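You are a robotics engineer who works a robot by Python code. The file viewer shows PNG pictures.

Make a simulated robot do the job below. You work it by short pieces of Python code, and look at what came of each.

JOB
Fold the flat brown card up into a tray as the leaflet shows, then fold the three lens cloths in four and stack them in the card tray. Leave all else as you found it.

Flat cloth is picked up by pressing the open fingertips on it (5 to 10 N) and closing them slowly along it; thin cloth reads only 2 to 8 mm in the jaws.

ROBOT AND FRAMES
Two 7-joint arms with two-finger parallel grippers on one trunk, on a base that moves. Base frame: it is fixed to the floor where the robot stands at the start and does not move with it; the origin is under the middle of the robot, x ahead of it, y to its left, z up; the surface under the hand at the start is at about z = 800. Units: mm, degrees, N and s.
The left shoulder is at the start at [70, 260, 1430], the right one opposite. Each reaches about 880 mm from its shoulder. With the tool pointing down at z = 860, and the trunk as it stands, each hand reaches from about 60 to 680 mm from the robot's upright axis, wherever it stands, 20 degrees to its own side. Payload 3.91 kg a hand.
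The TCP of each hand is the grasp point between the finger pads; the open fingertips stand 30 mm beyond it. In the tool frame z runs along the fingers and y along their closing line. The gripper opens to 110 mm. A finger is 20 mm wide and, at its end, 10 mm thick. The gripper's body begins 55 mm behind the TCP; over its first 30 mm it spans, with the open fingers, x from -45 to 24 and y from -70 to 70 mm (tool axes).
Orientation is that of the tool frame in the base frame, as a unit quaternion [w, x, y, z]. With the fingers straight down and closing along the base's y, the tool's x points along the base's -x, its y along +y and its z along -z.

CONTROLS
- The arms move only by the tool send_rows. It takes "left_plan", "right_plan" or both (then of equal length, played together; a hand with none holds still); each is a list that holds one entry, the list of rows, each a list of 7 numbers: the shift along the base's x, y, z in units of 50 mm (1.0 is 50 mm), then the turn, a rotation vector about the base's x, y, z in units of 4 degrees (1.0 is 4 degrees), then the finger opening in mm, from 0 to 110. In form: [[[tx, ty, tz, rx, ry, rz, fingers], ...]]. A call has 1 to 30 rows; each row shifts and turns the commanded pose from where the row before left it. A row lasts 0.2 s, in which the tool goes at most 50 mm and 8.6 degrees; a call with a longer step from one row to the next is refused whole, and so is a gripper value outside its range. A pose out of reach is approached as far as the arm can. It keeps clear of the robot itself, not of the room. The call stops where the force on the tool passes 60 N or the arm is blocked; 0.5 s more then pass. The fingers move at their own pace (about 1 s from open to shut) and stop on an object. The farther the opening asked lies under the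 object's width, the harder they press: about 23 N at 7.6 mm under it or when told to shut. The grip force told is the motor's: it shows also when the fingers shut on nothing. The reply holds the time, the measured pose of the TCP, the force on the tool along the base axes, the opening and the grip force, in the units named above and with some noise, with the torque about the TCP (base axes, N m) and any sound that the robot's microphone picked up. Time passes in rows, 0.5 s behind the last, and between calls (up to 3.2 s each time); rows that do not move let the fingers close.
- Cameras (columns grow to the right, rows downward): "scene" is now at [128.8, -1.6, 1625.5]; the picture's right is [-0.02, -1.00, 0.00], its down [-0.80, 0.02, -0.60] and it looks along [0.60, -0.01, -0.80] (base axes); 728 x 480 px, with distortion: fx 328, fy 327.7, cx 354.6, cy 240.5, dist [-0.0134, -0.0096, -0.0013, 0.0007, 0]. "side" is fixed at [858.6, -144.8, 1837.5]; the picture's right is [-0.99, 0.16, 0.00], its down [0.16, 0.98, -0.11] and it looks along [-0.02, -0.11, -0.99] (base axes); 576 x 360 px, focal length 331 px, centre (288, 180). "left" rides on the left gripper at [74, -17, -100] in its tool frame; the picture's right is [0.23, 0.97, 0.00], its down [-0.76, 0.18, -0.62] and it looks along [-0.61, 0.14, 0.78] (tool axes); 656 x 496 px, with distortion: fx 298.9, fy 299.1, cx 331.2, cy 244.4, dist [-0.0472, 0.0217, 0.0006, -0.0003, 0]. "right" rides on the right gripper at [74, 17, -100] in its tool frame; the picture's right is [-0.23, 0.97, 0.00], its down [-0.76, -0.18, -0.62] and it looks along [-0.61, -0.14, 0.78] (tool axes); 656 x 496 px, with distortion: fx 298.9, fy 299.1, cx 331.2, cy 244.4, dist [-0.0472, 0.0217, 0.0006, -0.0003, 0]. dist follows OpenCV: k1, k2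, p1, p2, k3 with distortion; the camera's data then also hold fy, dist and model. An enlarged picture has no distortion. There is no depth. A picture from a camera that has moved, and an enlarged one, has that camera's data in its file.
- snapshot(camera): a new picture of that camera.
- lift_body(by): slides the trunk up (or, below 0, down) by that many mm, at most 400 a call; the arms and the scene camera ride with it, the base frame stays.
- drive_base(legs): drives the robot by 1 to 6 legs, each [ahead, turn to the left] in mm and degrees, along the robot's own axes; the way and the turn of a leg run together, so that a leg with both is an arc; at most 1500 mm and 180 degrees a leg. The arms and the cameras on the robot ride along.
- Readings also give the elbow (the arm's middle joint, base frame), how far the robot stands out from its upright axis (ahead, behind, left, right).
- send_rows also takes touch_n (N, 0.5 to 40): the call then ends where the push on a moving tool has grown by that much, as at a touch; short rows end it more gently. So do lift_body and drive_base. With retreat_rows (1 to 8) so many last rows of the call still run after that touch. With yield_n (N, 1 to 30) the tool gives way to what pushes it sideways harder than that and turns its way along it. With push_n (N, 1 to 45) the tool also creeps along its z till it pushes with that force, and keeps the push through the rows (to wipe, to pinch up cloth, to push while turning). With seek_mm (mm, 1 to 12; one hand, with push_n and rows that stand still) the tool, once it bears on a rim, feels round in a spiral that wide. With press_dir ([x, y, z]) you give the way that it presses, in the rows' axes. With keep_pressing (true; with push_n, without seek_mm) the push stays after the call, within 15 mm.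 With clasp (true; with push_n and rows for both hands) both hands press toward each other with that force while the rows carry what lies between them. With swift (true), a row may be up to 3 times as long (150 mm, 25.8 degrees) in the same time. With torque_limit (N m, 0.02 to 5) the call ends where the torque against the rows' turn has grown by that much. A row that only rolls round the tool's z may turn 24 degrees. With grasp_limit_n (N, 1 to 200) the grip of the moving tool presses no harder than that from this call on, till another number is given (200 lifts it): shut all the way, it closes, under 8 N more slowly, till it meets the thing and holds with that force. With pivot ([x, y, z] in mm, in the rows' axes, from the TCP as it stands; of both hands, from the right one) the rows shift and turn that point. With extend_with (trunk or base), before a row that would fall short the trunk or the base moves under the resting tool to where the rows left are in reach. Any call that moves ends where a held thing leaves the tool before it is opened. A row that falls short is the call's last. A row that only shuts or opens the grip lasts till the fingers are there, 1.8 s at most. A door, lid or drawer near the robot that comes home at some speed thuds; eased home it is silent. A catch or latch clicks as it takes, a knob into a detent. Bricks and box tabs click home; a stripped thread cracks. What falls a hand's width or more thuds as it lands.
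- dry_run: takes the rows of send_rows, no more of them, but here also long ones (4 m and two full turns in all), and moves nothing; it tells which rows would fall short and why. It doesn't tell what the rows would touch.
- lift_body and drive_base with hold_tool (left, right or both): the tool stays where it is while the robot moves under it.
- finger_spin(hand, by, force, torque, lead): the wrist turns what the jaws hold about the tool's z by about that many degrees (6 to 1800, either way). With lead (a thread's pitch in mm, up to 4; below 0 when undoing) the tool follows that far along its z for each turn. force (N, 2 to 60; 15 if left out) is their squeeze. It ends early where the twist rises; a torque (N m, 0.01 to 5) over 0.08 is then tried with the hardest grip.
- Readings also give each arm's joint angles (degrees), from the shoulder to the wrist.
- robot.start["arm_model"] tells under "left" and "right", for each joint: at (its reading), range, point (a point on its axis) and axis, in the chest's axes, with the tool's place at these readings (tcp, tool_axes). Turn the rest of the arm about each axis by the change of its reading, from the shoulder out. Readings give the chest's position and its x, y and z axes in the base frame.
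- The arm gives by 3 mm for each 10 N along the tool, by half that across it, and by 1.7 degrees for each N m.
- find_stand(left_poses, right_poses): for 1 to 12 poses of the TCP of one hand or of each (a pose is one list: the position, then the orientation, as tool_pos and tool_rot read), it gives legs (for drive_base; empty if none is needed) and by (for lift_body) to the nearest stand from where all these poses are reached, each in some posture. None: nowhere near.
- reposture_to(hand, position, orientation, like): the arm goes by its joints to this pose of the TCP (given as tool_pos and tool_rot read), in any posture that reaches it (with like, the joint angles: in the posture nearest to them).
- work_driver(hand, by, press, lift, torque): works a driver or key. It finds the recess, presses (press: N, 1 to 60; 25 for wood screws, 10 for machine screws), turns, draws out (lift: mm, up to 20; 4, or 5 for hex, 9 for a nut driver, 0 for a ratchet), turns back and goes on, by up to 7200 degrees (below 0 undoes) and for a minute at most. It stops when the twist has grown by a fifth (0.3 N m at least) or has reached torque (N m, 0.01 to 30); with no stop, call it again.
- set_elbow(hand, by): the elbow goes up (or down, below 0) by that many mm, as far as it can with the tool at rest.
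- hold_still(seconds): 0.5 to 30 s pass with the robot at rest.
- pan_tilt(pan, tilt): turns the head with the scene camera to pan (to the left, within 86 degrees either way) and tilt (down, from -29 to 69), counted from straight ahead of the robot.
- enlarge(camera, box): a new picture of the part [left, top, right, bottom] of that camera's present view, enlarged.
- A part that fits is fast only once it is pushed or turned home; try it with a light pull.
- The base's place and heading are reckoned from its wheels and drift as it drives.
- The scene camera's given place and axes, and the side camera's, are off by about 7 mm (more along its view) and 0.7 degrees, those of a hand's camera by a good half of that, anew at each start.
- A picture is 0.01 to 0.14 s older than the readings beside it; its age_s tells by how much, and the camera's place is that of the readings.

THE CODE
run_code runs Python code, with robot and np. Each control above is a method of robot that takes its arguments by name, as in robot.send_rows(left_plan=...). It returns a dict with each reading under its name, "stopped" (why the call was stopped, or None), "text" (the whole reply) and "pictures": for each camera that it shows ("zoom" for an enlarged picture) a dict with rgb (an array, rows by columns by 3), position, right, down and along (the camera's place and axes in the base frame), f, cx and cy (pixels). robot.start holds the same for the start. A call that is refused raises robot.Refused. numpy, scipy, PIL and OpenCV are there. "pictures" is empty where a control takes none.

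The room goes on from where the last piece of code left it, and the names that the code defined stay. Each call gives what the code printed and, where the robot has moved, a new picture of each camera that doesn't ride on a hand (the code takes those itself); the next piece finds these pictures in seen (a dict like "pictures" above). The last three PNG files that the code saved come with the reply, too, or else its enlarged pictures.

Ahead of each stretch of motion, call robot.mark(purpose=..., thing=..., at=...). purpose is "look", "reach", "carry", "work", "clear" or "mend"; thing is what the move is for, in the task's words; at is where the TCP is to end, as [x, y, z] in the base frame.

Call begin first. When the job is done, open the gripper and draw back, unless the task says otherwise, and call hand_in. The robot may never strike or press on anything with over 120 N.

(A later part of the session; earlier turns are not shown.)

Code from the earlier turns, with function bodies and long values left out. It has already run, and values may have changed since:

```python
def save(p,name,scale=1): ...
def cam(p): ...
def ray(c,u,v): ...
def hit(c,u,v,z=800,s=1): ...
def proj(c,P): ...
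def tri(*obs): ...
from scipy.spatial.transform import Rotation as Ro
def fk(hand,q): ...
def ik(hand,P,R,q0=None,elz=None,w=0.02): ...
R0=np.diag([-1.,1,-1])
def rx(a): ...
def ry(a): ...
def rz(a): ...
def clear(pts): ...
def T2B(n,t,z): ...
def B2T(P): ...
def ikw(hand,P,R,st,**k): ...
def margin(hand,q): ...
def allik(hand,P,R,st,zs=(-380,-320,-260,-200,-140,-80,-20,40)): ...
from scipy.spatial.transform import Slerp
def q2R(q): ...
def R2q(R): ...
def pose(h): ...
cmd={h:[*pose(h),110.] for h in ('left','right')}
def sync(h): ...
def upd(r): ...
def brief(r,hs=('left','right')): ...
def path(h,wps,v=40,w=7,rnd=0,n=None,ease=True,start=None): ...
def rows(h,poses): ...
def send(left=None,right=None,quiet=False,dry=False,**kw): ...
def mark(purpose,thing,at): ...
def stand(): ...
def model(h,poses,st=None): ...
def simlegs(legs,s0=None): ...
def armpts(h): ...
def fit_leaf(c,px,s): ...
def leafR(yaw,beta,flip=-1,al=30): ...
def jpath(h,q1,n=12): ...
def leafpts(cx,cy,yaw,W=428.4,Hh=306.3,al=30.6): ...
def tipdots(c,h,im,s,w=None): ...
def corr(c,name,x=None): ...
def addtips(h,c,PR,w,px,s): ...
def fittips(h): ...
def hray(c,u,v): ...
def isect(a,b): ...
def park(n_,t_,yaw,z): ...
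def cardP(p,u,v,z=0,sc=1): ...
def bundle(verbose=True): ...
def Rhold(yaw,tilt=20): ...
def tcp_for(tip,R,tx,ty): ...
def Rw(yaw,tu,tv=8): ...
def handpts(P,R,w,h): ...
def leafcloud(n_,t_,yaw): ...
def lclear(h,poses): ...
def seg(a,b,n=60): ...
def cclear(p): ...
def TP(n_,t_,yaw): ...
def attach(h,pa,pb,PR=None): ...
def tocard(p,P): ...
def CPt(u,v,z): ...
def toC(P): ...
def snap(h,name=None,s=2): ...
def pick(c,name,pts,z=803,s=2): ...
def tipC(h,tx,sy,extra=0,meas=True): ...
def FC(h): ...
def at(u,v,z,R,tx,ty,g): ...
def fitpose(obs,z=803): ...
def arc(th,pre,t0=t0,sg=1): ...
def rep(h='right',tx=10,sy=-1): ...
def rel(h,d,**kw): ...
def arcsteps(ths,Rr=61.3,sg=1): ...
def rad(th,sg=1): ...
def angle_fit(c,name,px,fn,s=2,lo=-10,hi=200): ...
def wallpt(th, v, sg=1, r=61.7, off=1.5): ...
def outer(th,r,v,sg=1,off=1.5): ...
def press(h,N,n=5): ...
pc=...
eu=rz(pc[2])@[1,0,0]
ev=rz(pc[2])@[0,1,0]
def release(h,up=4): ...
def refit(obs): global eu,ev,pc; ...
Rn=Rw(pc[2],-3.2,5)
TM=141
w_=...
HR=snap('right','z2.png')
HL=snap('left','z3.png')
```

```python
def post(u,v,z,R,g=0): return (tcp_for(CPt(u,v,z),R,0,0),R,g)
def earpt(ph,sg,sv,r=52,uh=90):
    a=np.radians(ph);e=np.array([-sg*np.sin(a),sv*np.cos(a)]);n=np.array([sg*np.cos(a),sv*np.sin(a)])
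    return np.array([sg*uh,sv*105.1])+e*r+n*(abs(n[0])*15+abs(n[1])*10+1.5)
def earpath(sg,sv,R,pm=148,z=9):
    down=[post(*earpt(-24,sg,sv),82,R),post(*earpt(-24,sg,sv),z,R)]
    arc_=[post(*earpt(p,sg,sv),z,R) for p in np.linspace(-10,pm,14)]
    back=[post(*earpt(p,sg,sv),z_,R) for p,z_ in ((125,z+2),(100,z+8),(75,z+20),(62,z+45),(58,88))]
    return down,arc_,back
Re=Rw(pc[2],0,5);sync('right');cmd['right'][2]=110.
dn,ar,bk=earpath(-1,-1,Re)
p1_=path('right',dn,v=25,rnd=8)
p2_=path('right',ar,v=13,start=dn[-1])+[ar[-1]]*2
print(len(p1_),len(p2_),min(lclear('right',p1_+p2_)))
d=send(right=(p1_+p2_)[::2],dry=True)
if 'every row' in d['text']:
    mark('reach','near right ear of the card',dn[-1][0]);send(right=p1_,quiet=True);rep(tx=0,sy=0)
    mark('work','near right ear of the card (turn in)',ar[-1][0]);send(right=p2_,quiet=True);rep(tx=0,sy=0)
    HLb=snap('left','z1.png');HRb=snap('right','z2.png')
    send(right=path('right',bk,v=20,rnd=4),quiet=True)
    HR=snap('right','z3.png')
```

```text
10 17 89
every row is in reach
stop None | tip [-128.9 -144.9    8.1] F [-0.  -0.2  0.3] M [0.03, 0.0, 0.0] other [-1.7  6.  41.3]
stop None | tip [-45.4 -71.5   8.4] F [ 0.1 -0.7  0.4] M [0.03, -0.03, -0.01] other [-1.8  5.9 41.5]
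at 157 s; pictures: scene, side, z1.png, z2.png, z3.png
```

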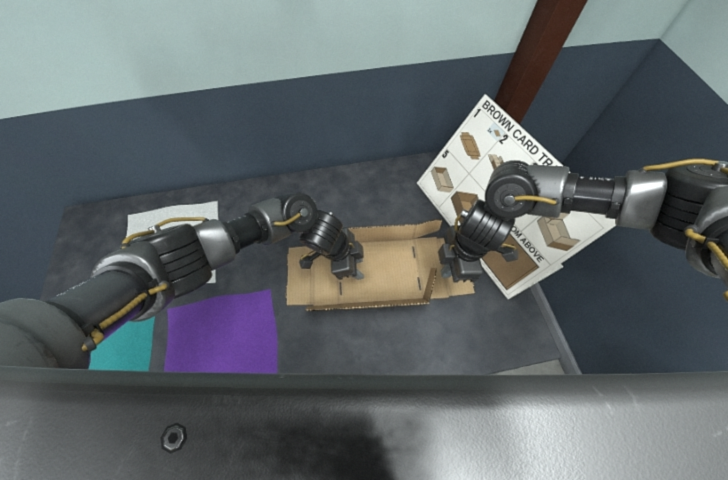

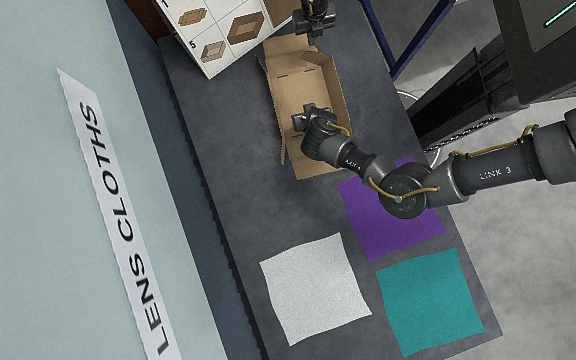

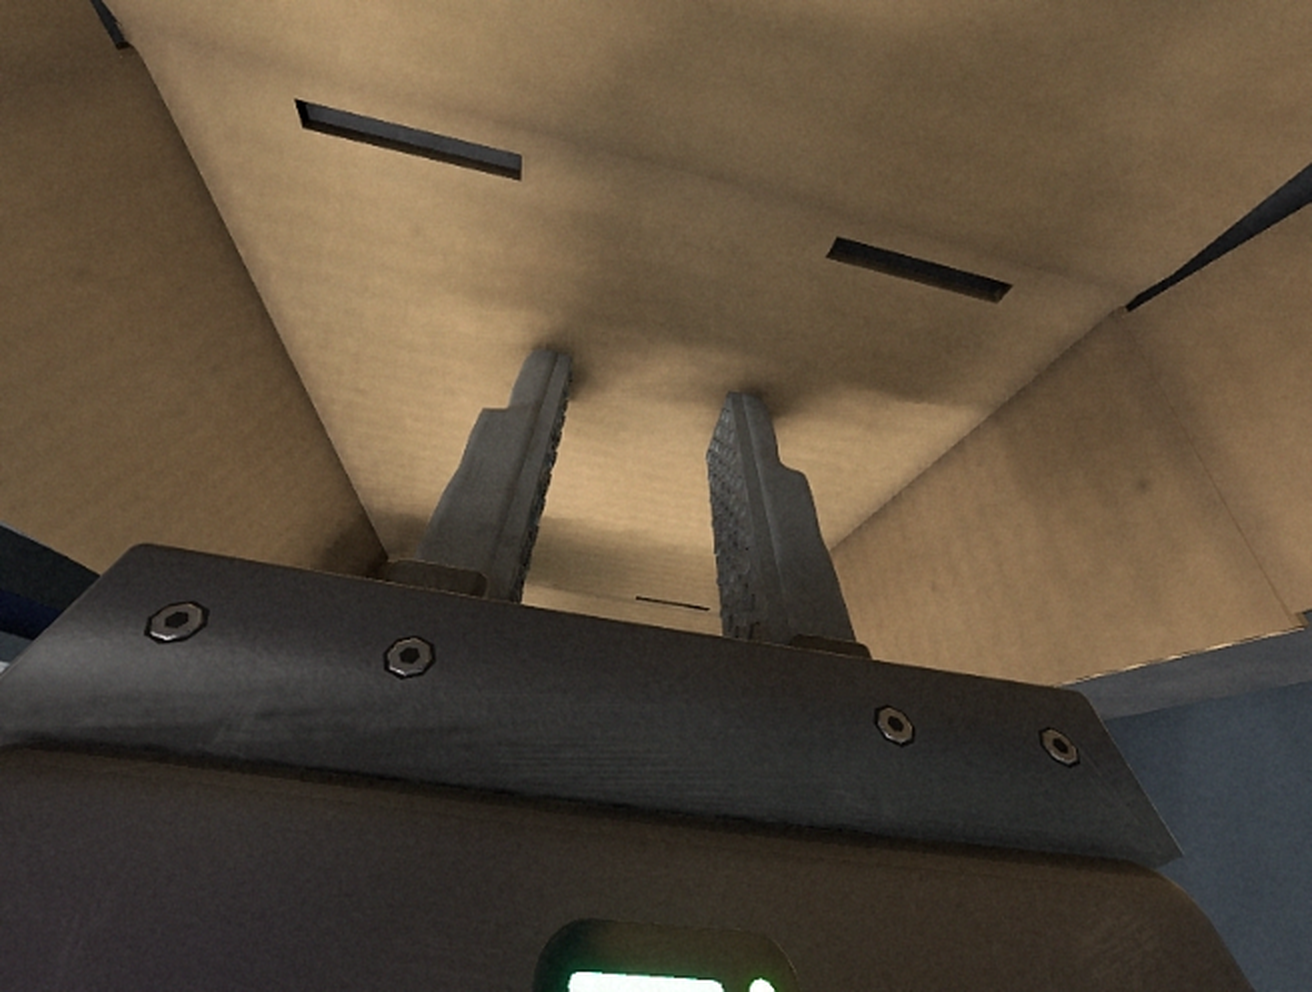

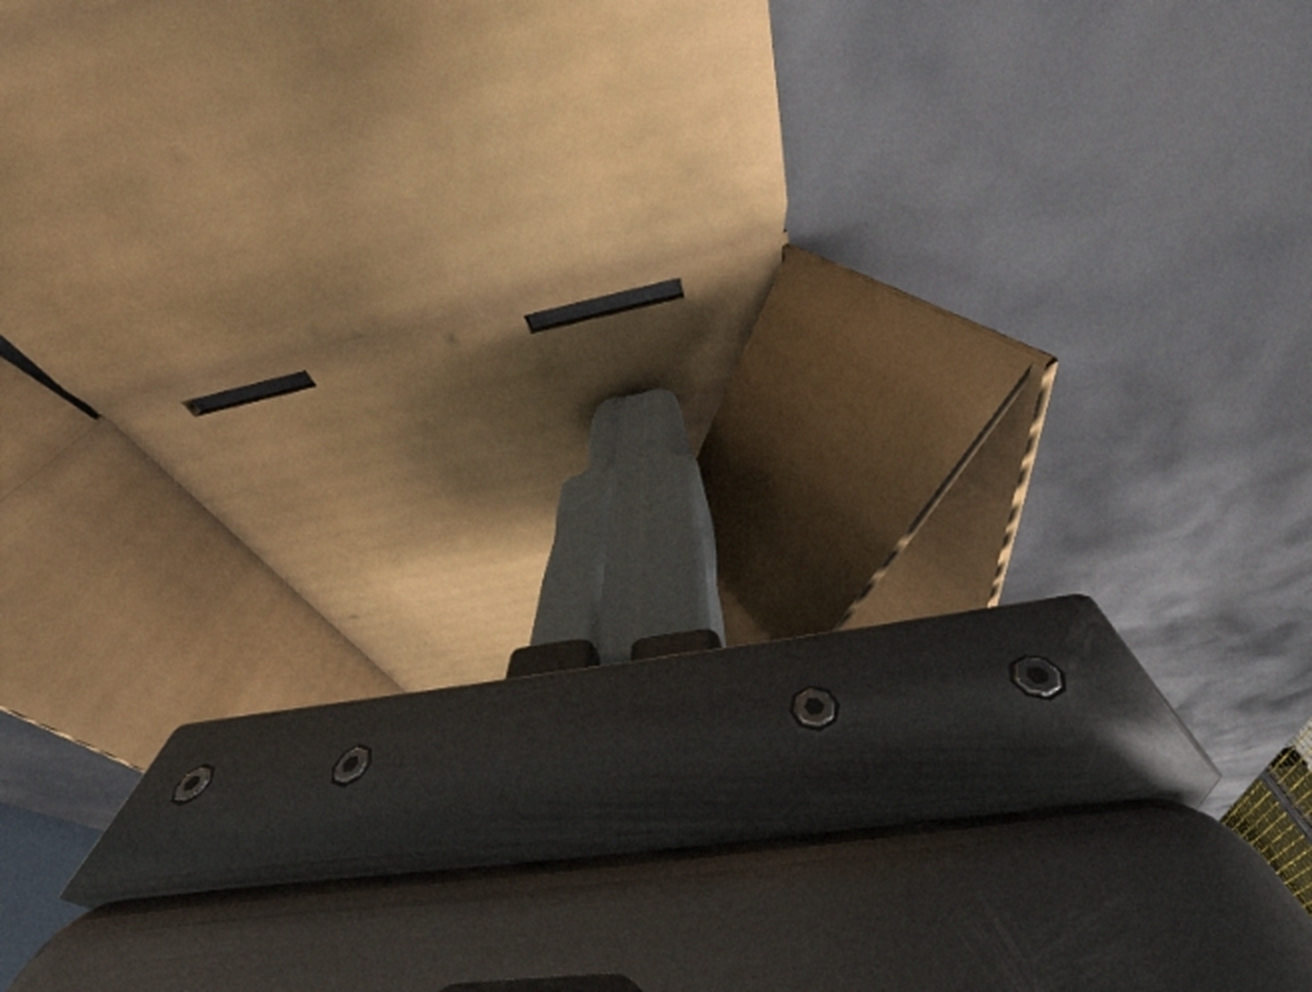

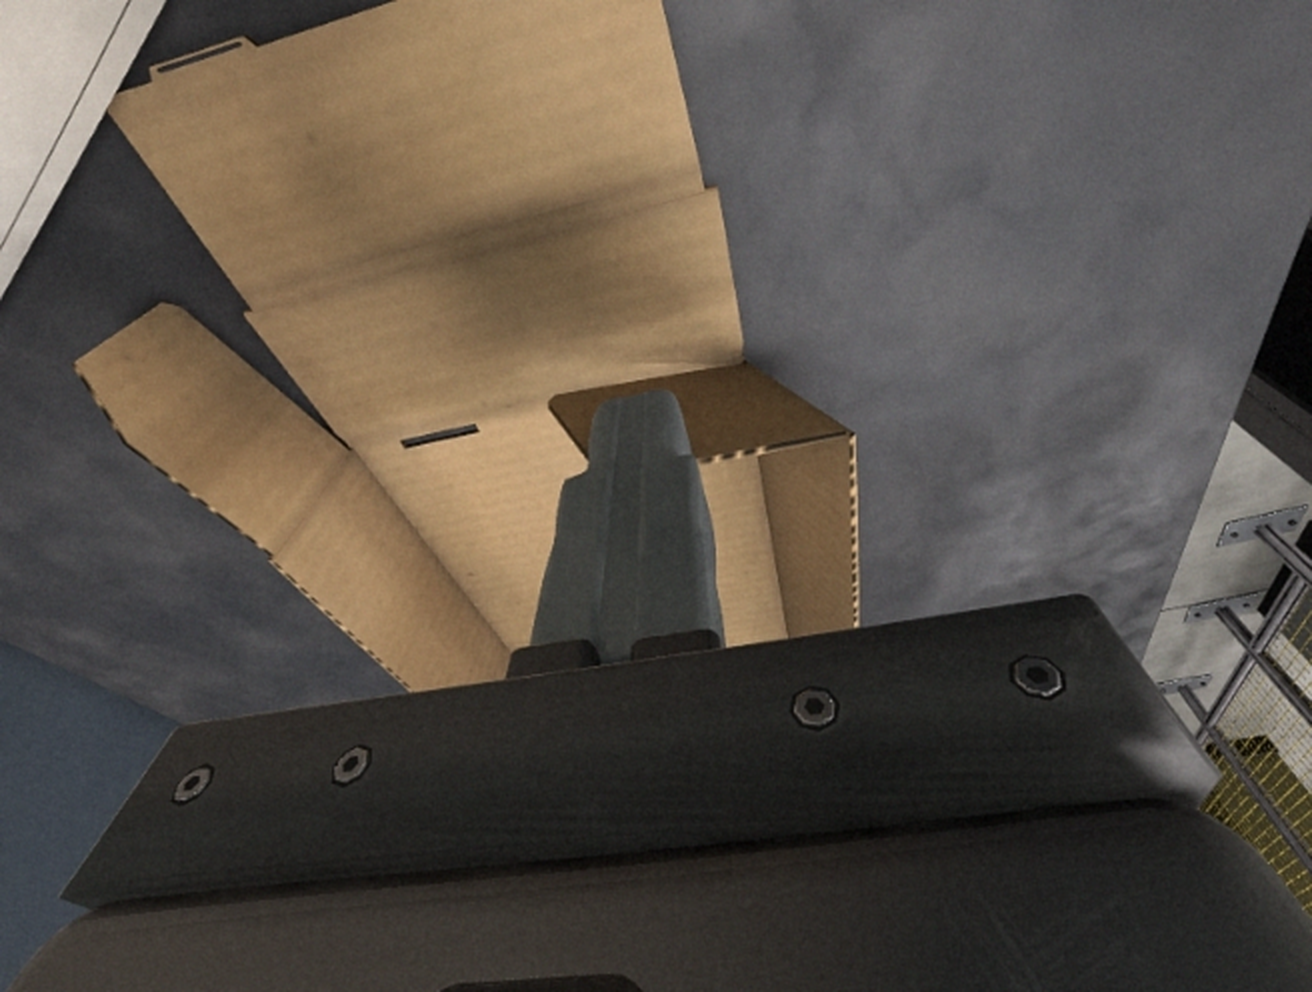

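```python
dn,ar,bk=earpath(1,-1,Re,pm=149)
p1_=path('right',dn,v=28,rnd=8)
p2_=path('right',ar,v=13,start=dn[-1])+[ar[-1]]*2
print(len(p1_),len(p2_),lclear('right',p1_+p2_))
d=send(right=(p1_+p2_)[:30],dry=True)
if 'every row' in d['text'] and min(lclear('right',p1_+p2_))>12:
    mark('reach','far right ear of the card',dn[-1][0]);send(right=p1_,quiet=True);rep(tx=0,sy=0)
    mark('work','far right ear of the card (turn in)',ar[-1][0]);send(right=p2_,quiet=True);rep(tx=0,sy=0)
    bk=[post(*earpt(p,1,-1),z_,Re) for p,z_ in ((125,11),(102,20),(84,45),(80,88))]
    send(right=path('right',bk,v=20,rnd=4),quiet=True)
    HR=snap('right','z3.png');Z=robot.enlarge(camera='side',box=[245,20,365,190])['pictures']['zoom'];save(Z,'z1.png',2)
```

```text
11 17 [127, 119, 109, 100, 90, 80, 70, 59, 45, 34, 28, 27, 26, 26, 29, 34, 40, 49, 59, 69, 80, 90, 99, 107, 113, 115, 115, 115]
every row is in reach
stop None | tip [ 129.  -144.7    9.3] F [-0.3 -0.4  0.1] M [0.05, -0.04, -0.01] other [-1.8  5.3 41.9]
stop None | tip [ 46.5 -70.6   9.2] F [-1.1 -0.6 -0.2] M [0.06, -0.02, 0.0] other [-1.   5.  41.2]
at 165 s; pictures: scene, side, z3.png, z1.png
```

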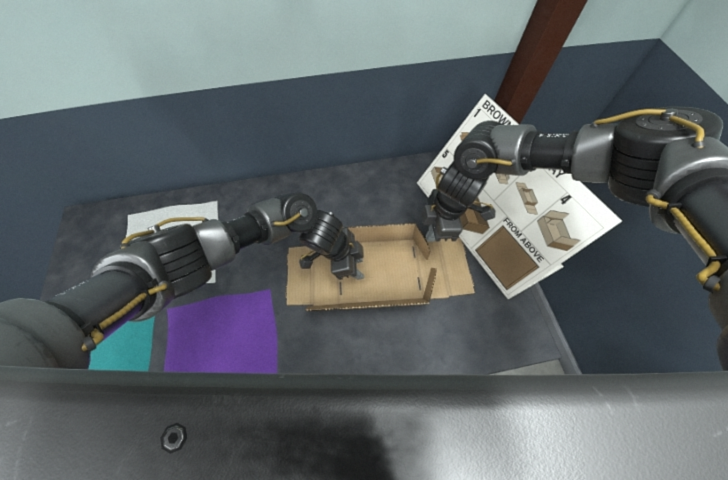

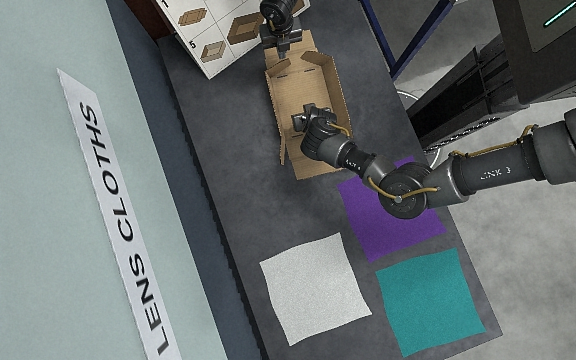

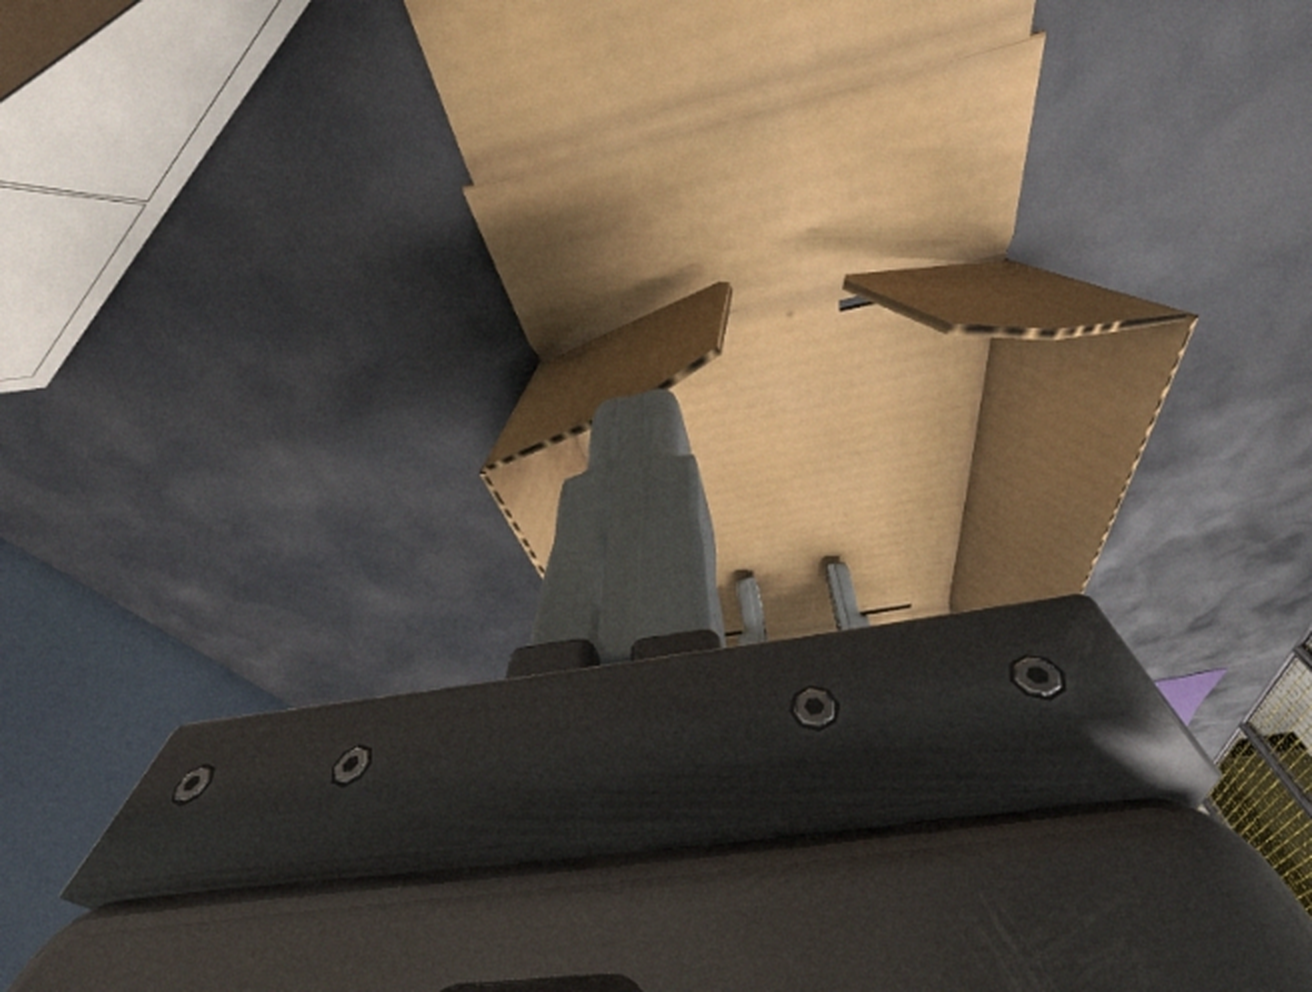

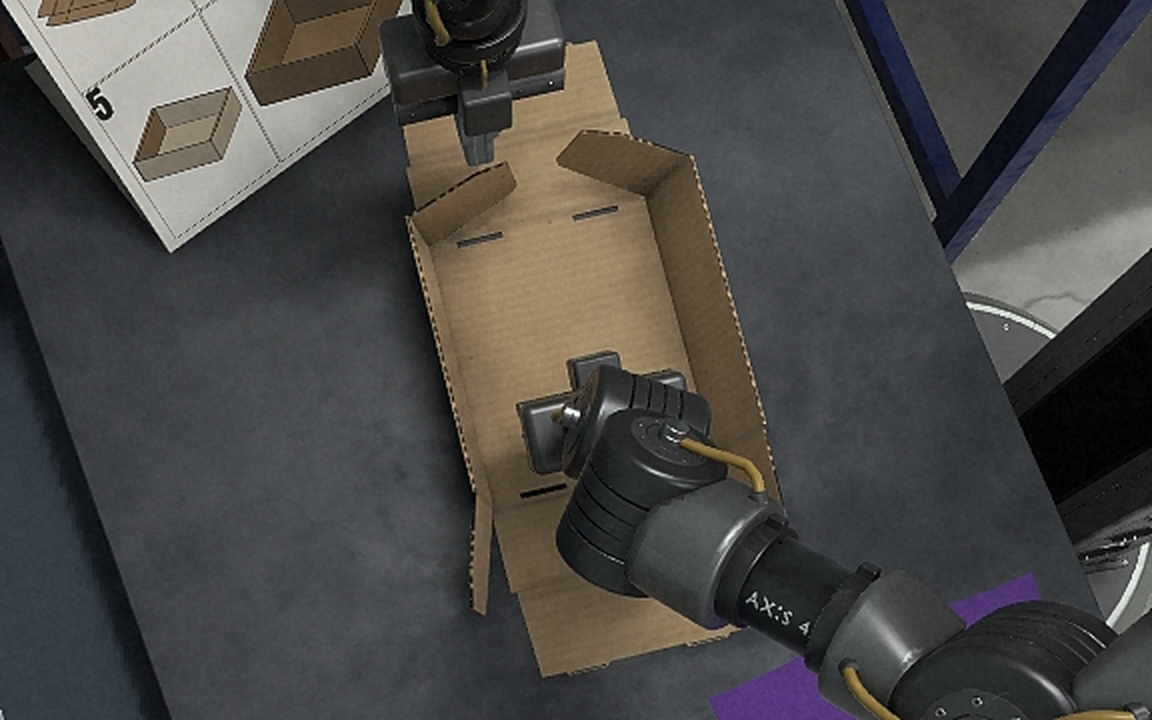

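```python
print('near',angle_fit(HR,'right',(1192,317),lambda t:wallpt(t,-105.1,-1)),'far',angle_fit(HR,'right',(487,473),lambda t:wallpt(t,-105.1,1)))
RhR=Rw(pc[2],0,14);ReL=Rhold(pc[2],5)
mark('reach','near left ear of the card (the right hand takes over holding the base)',post(*earpt(-26,-1,1),9,ReL)[0])
release('left',up=6);sync('right')
dn,ar,bk=earpath(-1,1,ReL,pm=152)
dn=[post(*earpt(-28,-1,1),84,ReL),post(*earpt(-28,-1,1),9,ReL)]
t=tipC('left',0,0)
pl=path('left',[post(-5,70,82,Rhold(pc[2],14),20)]+dn,v=25,rnd=10)
pr=path('right',[at(5,-70,90,RhR,10,0,20),at(0,-55,60,RhR,10,0,36),at(0,-55,3.3,RhR,10,0,36)],v=20,rnd=10,n=len(pl))
print(len(pl))
d=send(left=pl,right=pr,dry=True)
if 'every row' in d['text']:
    send(left=pl,right=pr);press('right',30);sync('left')
    HR=snap('right','z2.png');HL=snap('left','z3.png')
```

```text
near (np.float64(64.0), np.float64(3.0)) far (np.float64(78.5), np.float64(1.1))
released left [ 0.1 -0.1  0. ] rose 6.9 for 23.7
14
every row is in reach
t 169.8 stopped: None
  left [ 612.2 -377.7  838.7] z [0.01, -0.084, -0.996] F [-0.1, 0.0, -0.2] M [0.0, -0.02, 0.0] w 0.0 g 18.0 q [47.1, 16.7, -101.1, 93.4, -60.3, -40.8, 71.8] el [622.0, -122.0, 1174.0]
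  right [ 761.2 -563.3  835.2] z [-0.017, 0.244, -0.97] F [0.1, -0.9, 1.9] M [-0.02, -0.01, 0.01] w 35.9 g 0.0 q [58.3, 16.4, -107.7, 70.6, -43.7, -10.6, 45.7] el [679.0, -799.0, 1228.0]
  > left joints allow a turn about the tool's z of: [270.0, -130.0]
  > right joints allow a turn about the tool's z of: [230.0, -240.0]
  > stops so far: 5, the hardest at 78 N
pressing right None [-1.2 -4.4 30.8]
at 171 s; pictures: scene, side, z2.png, z3.png
```

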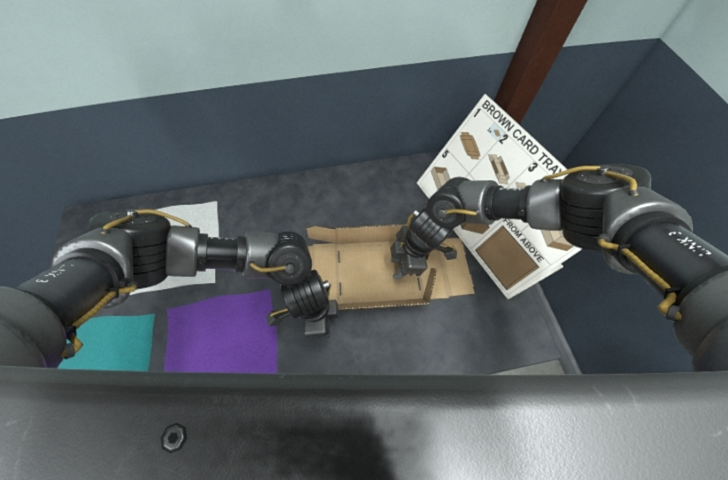

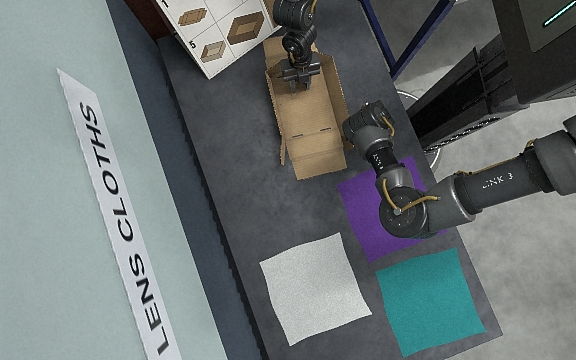

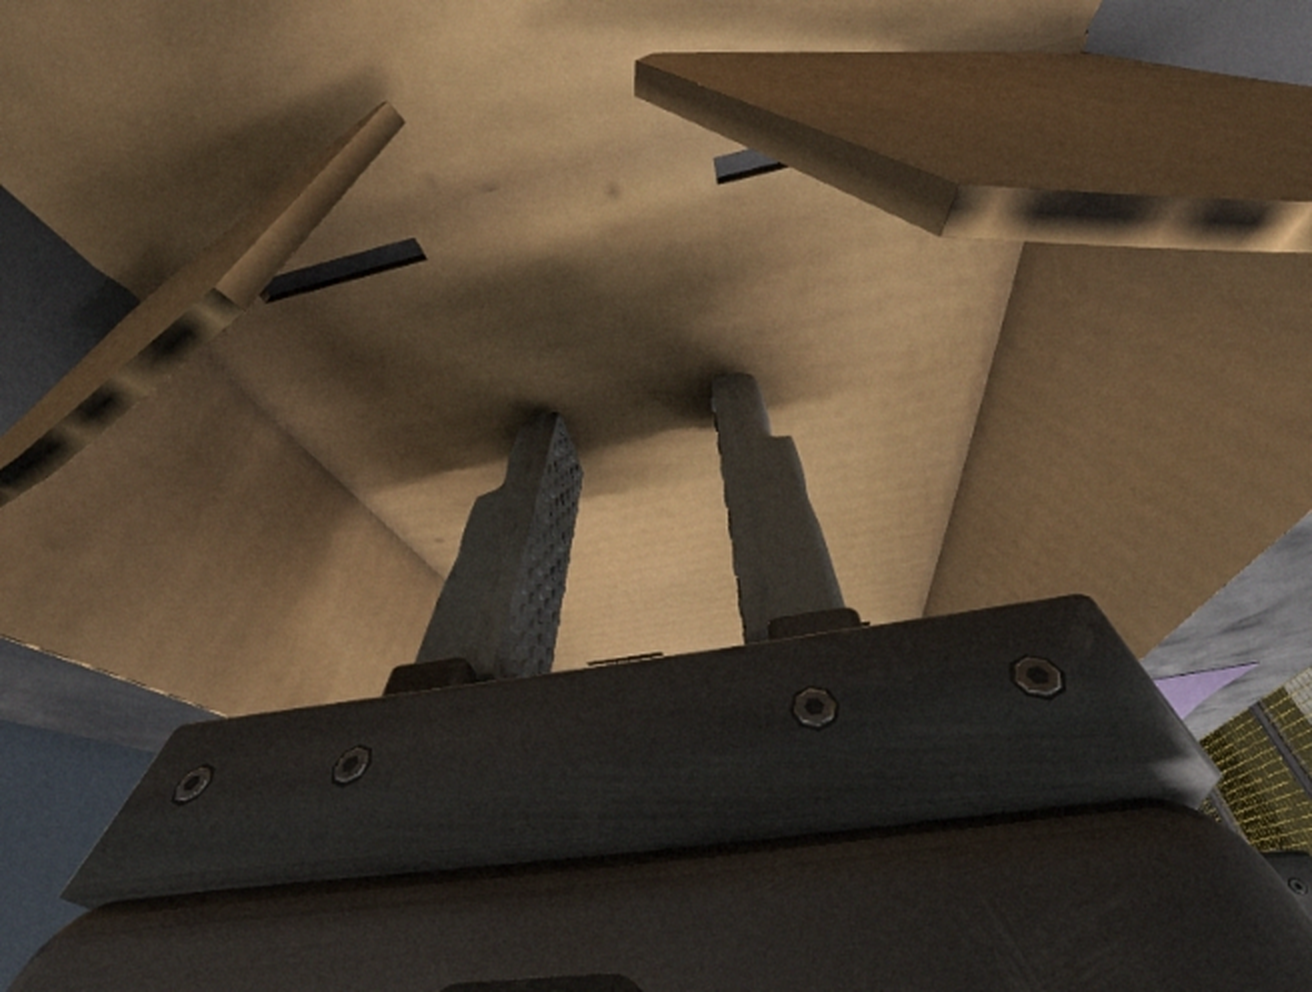

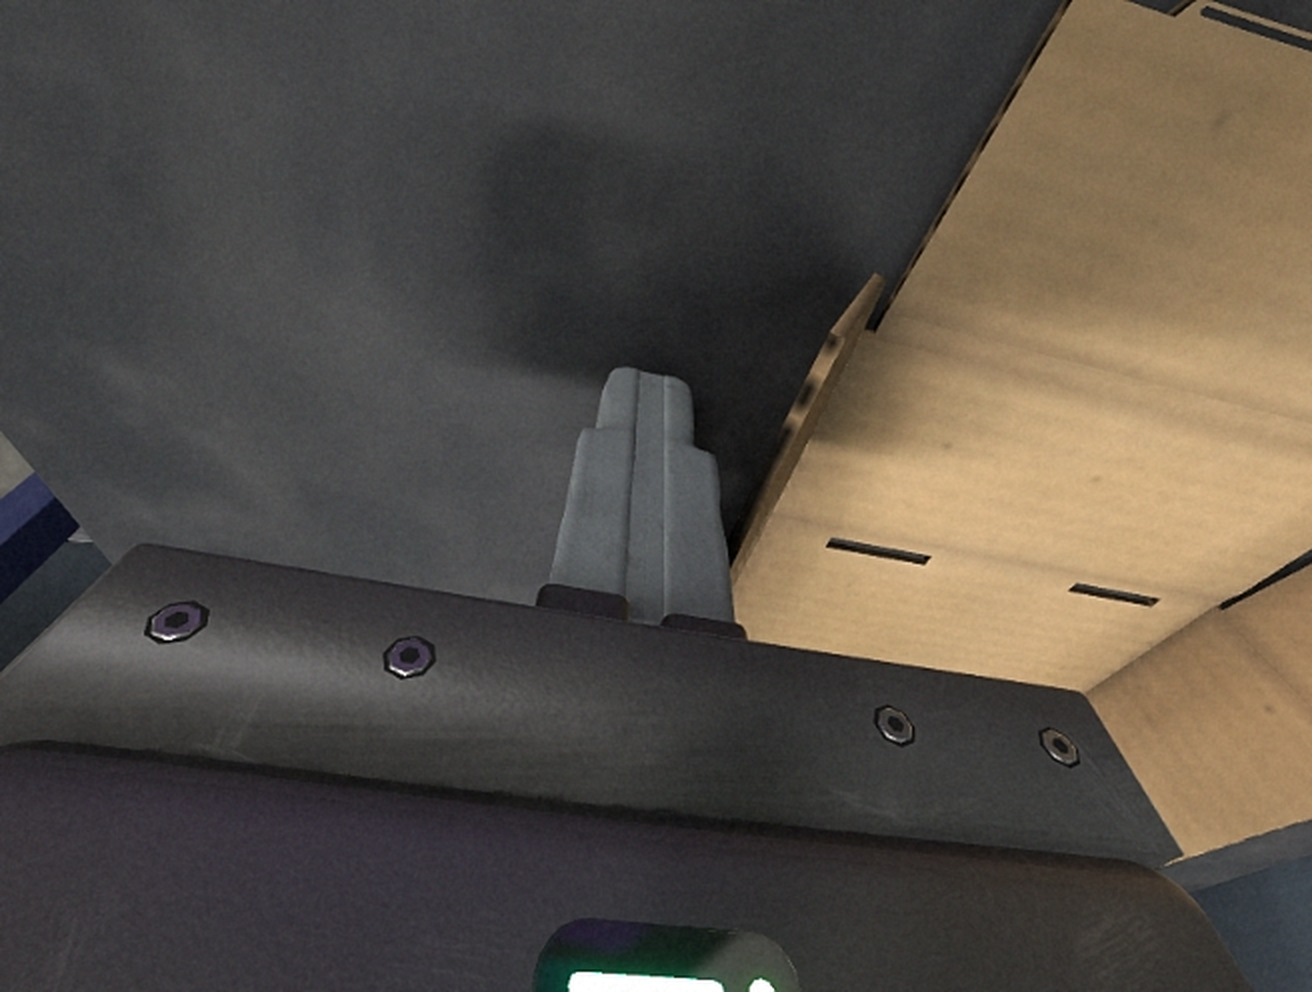

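```python
refit([(HR,'right',2,{(27.7,-103.4):(416,238),(27.7,-98.8):(427,259),(-27.7,-103.4):(712,158),(-27.7,-98.8):(717,184)}),(HL,'left',2,{(-63.2,103.4):(834,538),(-63.2,98.8):(826,547),(-27.7,103.4):(931,556),(-27.7,98.8):(922,564),(27.7,103.4):(1078,584),(27.7,98.8):(1068,592),(63.2,103.4):(1161,599),(63.2,98.8):(1150,606)})])
dn,ar,bk=earpath(-1,1,ReL,pm=152)
p2_=path('left',ar,v=13)+[ar[-1]]*2
d=send(left=p2_,dry=True)
if 'every row' in d['text']:
    mark('work','near left ear of the card (turn in)',ar[-1][0]);send(left=p2_,quiet=True);rep('left',0,0)
    HLb=snap('left','z1.png')
    bk=[post(*earpt(p,-1,1),z_,ReL) for p,z_ in ((125,11),(102,20),(84,45),(80,92))]
    dn,ar,_=earpath(1,1,ReL,pm=152)
    dn=[post(*earpt(-27,1,1),86,ReL),post(*earpt(-27,1,1),9,ReL)]
    p1_=path('left',bk+dn,v=25,rnd=6);p2_=path('left',ar,v=13,start=dn[-1])+[ar[-1]]*2
    d=send(left=(p1_+p2_)[::2],dry=True)
    if 'every row' in d['text']:
        mark('reach','far left ear of the card',dn[-1][0]);send(left=p1_,quiet=True);rep('left',0,0)
        HL=snap('left','z2.png')
```

```text
pose [755.86, -510.81, 5.5] res [-0.2, -0.1, -0.5, 0.2, -0.4, -0.1, -0.3, -0.0, 0.1, -0.9, 0.7, -0.8, 1.1, -0.3, 1.8, -0.5, -1.0, 0.5, -0.8, 0.6, -0.5, 0.7, 0.0, 0.7]
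every row is in reach
stop None | tip [-45.9  69.3   8.8] F [ 0.2  1.  -0.3] M [0.0, 0.0, -0.01] other [-2.2 -4.4 30.1]
every row is in reach
stop None | tip [132.9 143.7   8.4] F [0.5 0.2 0.2] M [-0.03, 0.05, 0.0] other [-2.  -4.3 30.3]
at 180 s; pictures: scene, side, z1.png, z2.png
```

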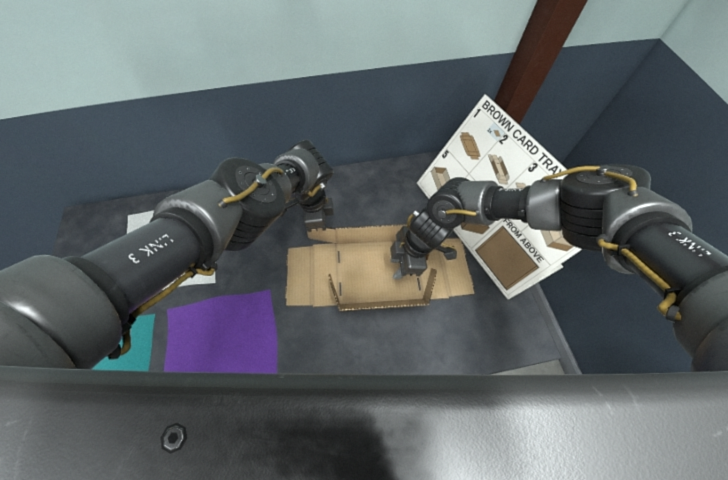

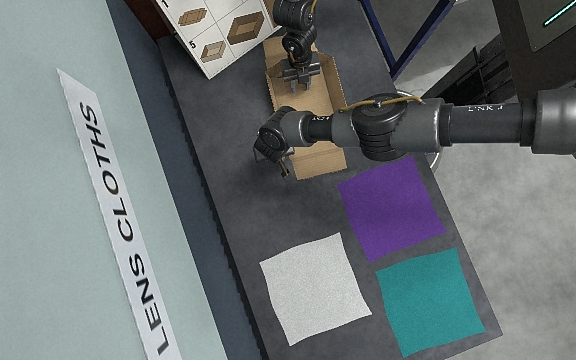

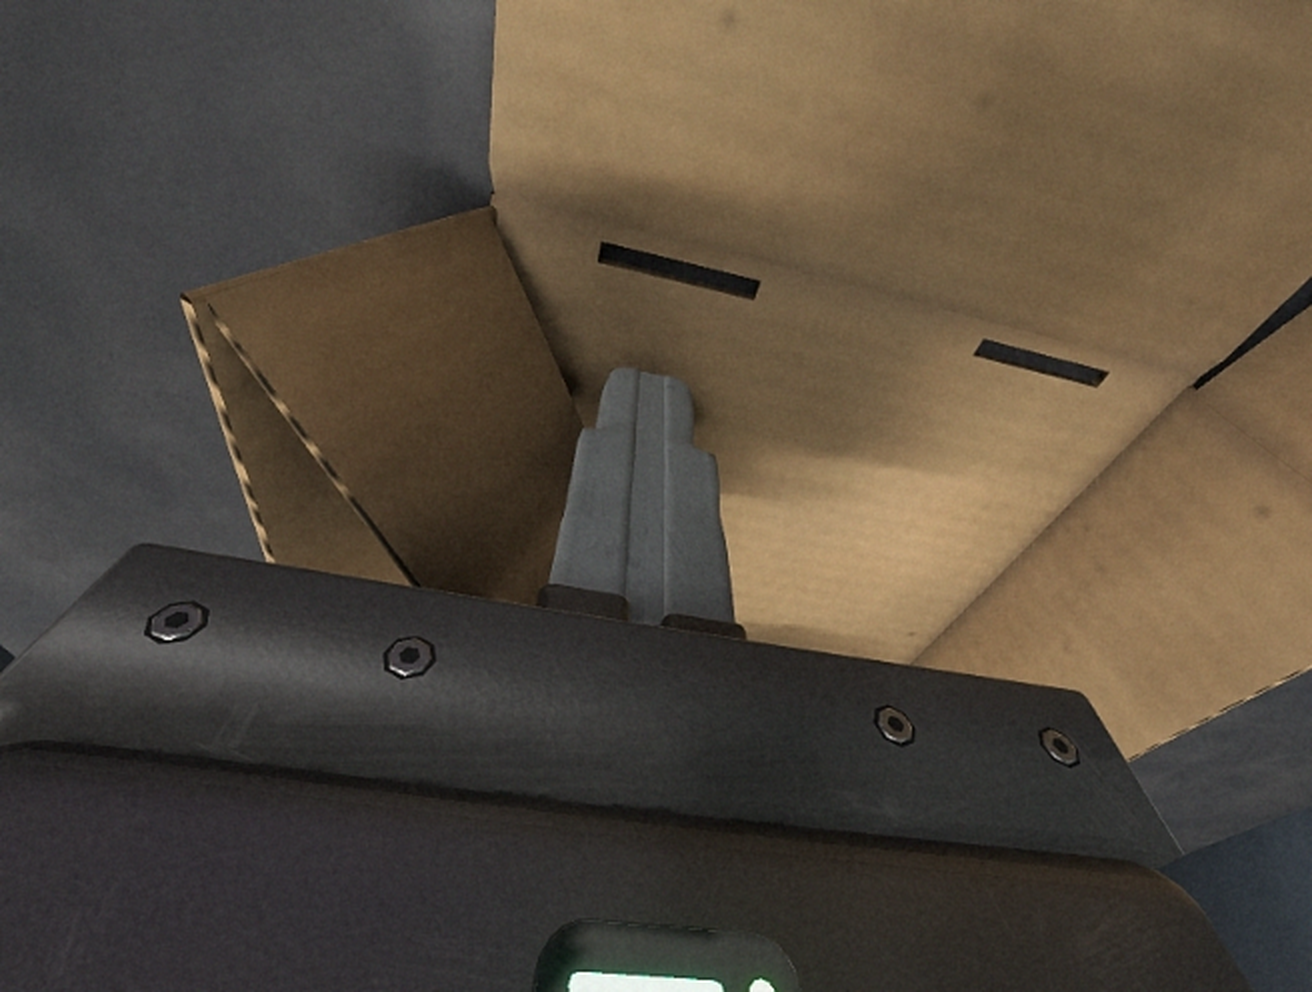

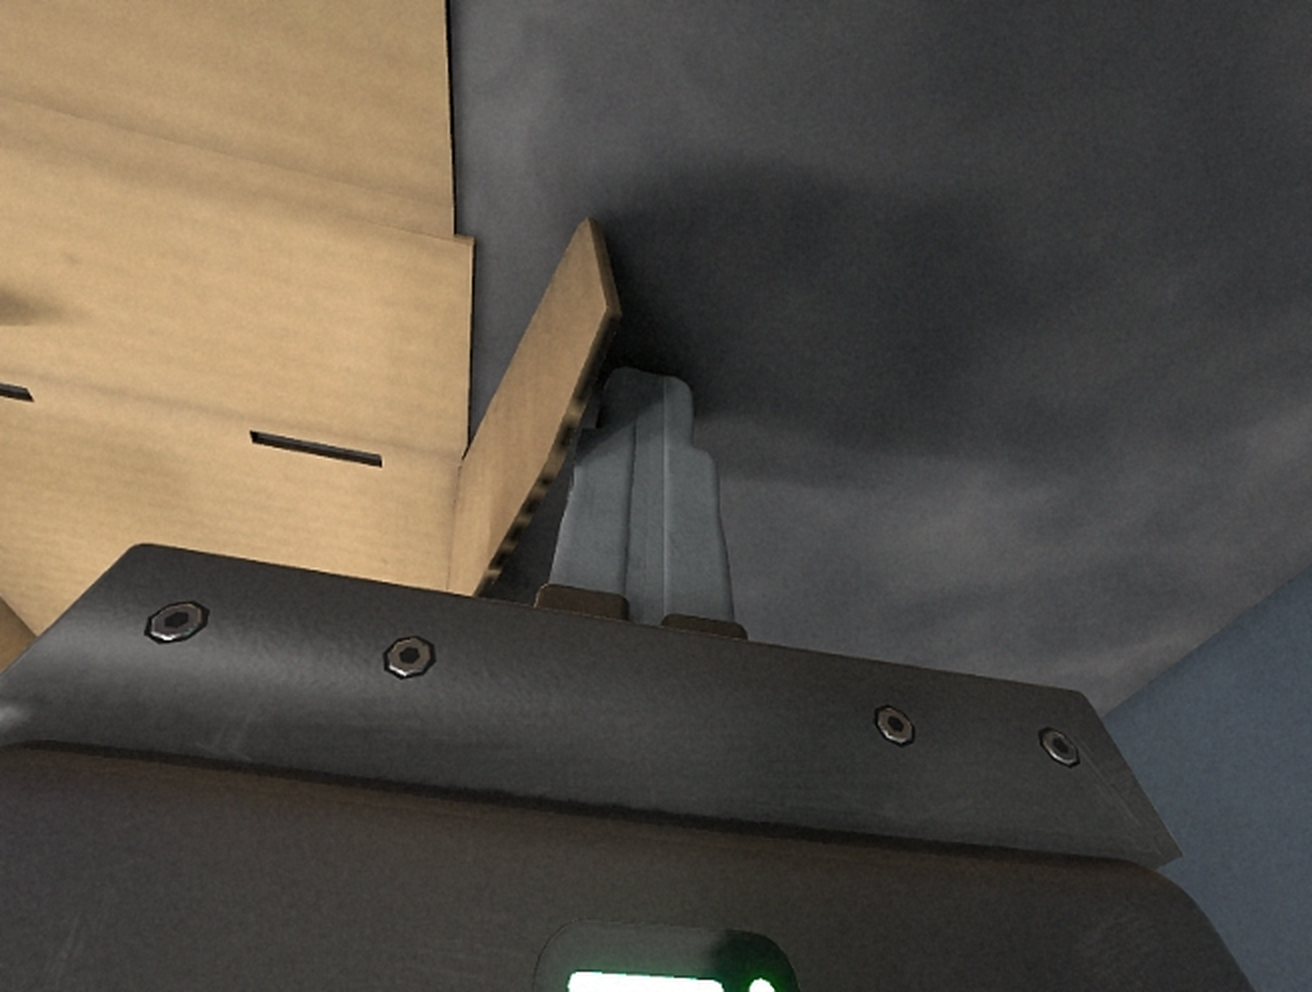

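```python
print('near wall while pushed',angle_fit(HLb,'left',(190,295),lambda t:wallpt(t,105.1,-1)))
dn,ar,_=earpath(1,1,ReL,pm=155)
mark('work','far left ear of the card (turn in)',ar[-1][0]);send(left=path('left',ar,v=13)+[ar[-1]]*2,quiet=True);rep('left',0,0)
RaL=rz(pc[2])@rx(-4.5)@R0;GW=66
bk=[post(*earpt(p,1,1),z_,ReL) for p,z_ in ((125,11),(102,16),(80,24),(62,30))]
sl=Slerp([0,1],Ro.from_matrix([ReL,RaL]))
p1_=path('left',bk+[post(35,185,36,sl(0.35).as_matrix(),10),at(0,244,25,RaL,0,GW/2,GW),at(0,243,6,RaL,0,GW/2,GW)],v=20,w=8,rnd=6)
d=send(left=p1_,dry=True)
if 'every row' in d['text']:
    mark('reach','left end wall of the card',p1_[-1][0]);send(left=p1_);rep('left',0,1)
    HL=snap('left','z2.png');Z=robot.enlarge(camera='side',box=[245,30,365,200])['pictures']['zoom'];save(Z,'z1.png',2)
```

```text
near wall while pushed (np.float64(63.5), np.float64(15.7))
stop None | tip [52.  66.7  8.3] F [-0.6  0.1 -0.2] M [-0.05, 0.04, -0.01] other [-1.7 -4.3 29.3]
every row is in reach
t 187.8 stopped: None
  left [ 736.8 -298.5  837.6] z [0.014, -0.079, -0.997] F [0.1, 0.0, 0.3] M [0.01, 0.02, 0.0] w 67.1 g 0.1 q [41.9, 21.7, -73.2, 73.2, -65.6, -36.5, 129.1] el [602.0, -90.0, 1168.0]
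  > left joints allow a turn about the tool's z of: [340.0, -200.0]
  > stops so far: 5, the hardest at 78 N
stop None | tip [  1.6 244.2   5. ] F [ 0.1 -0.   0.3] M [0.01, 0.02, 0.0] other [-1.6 -4.1 30. ]
at 188 s; pictures: scene, side, z2.png, z1.png
```

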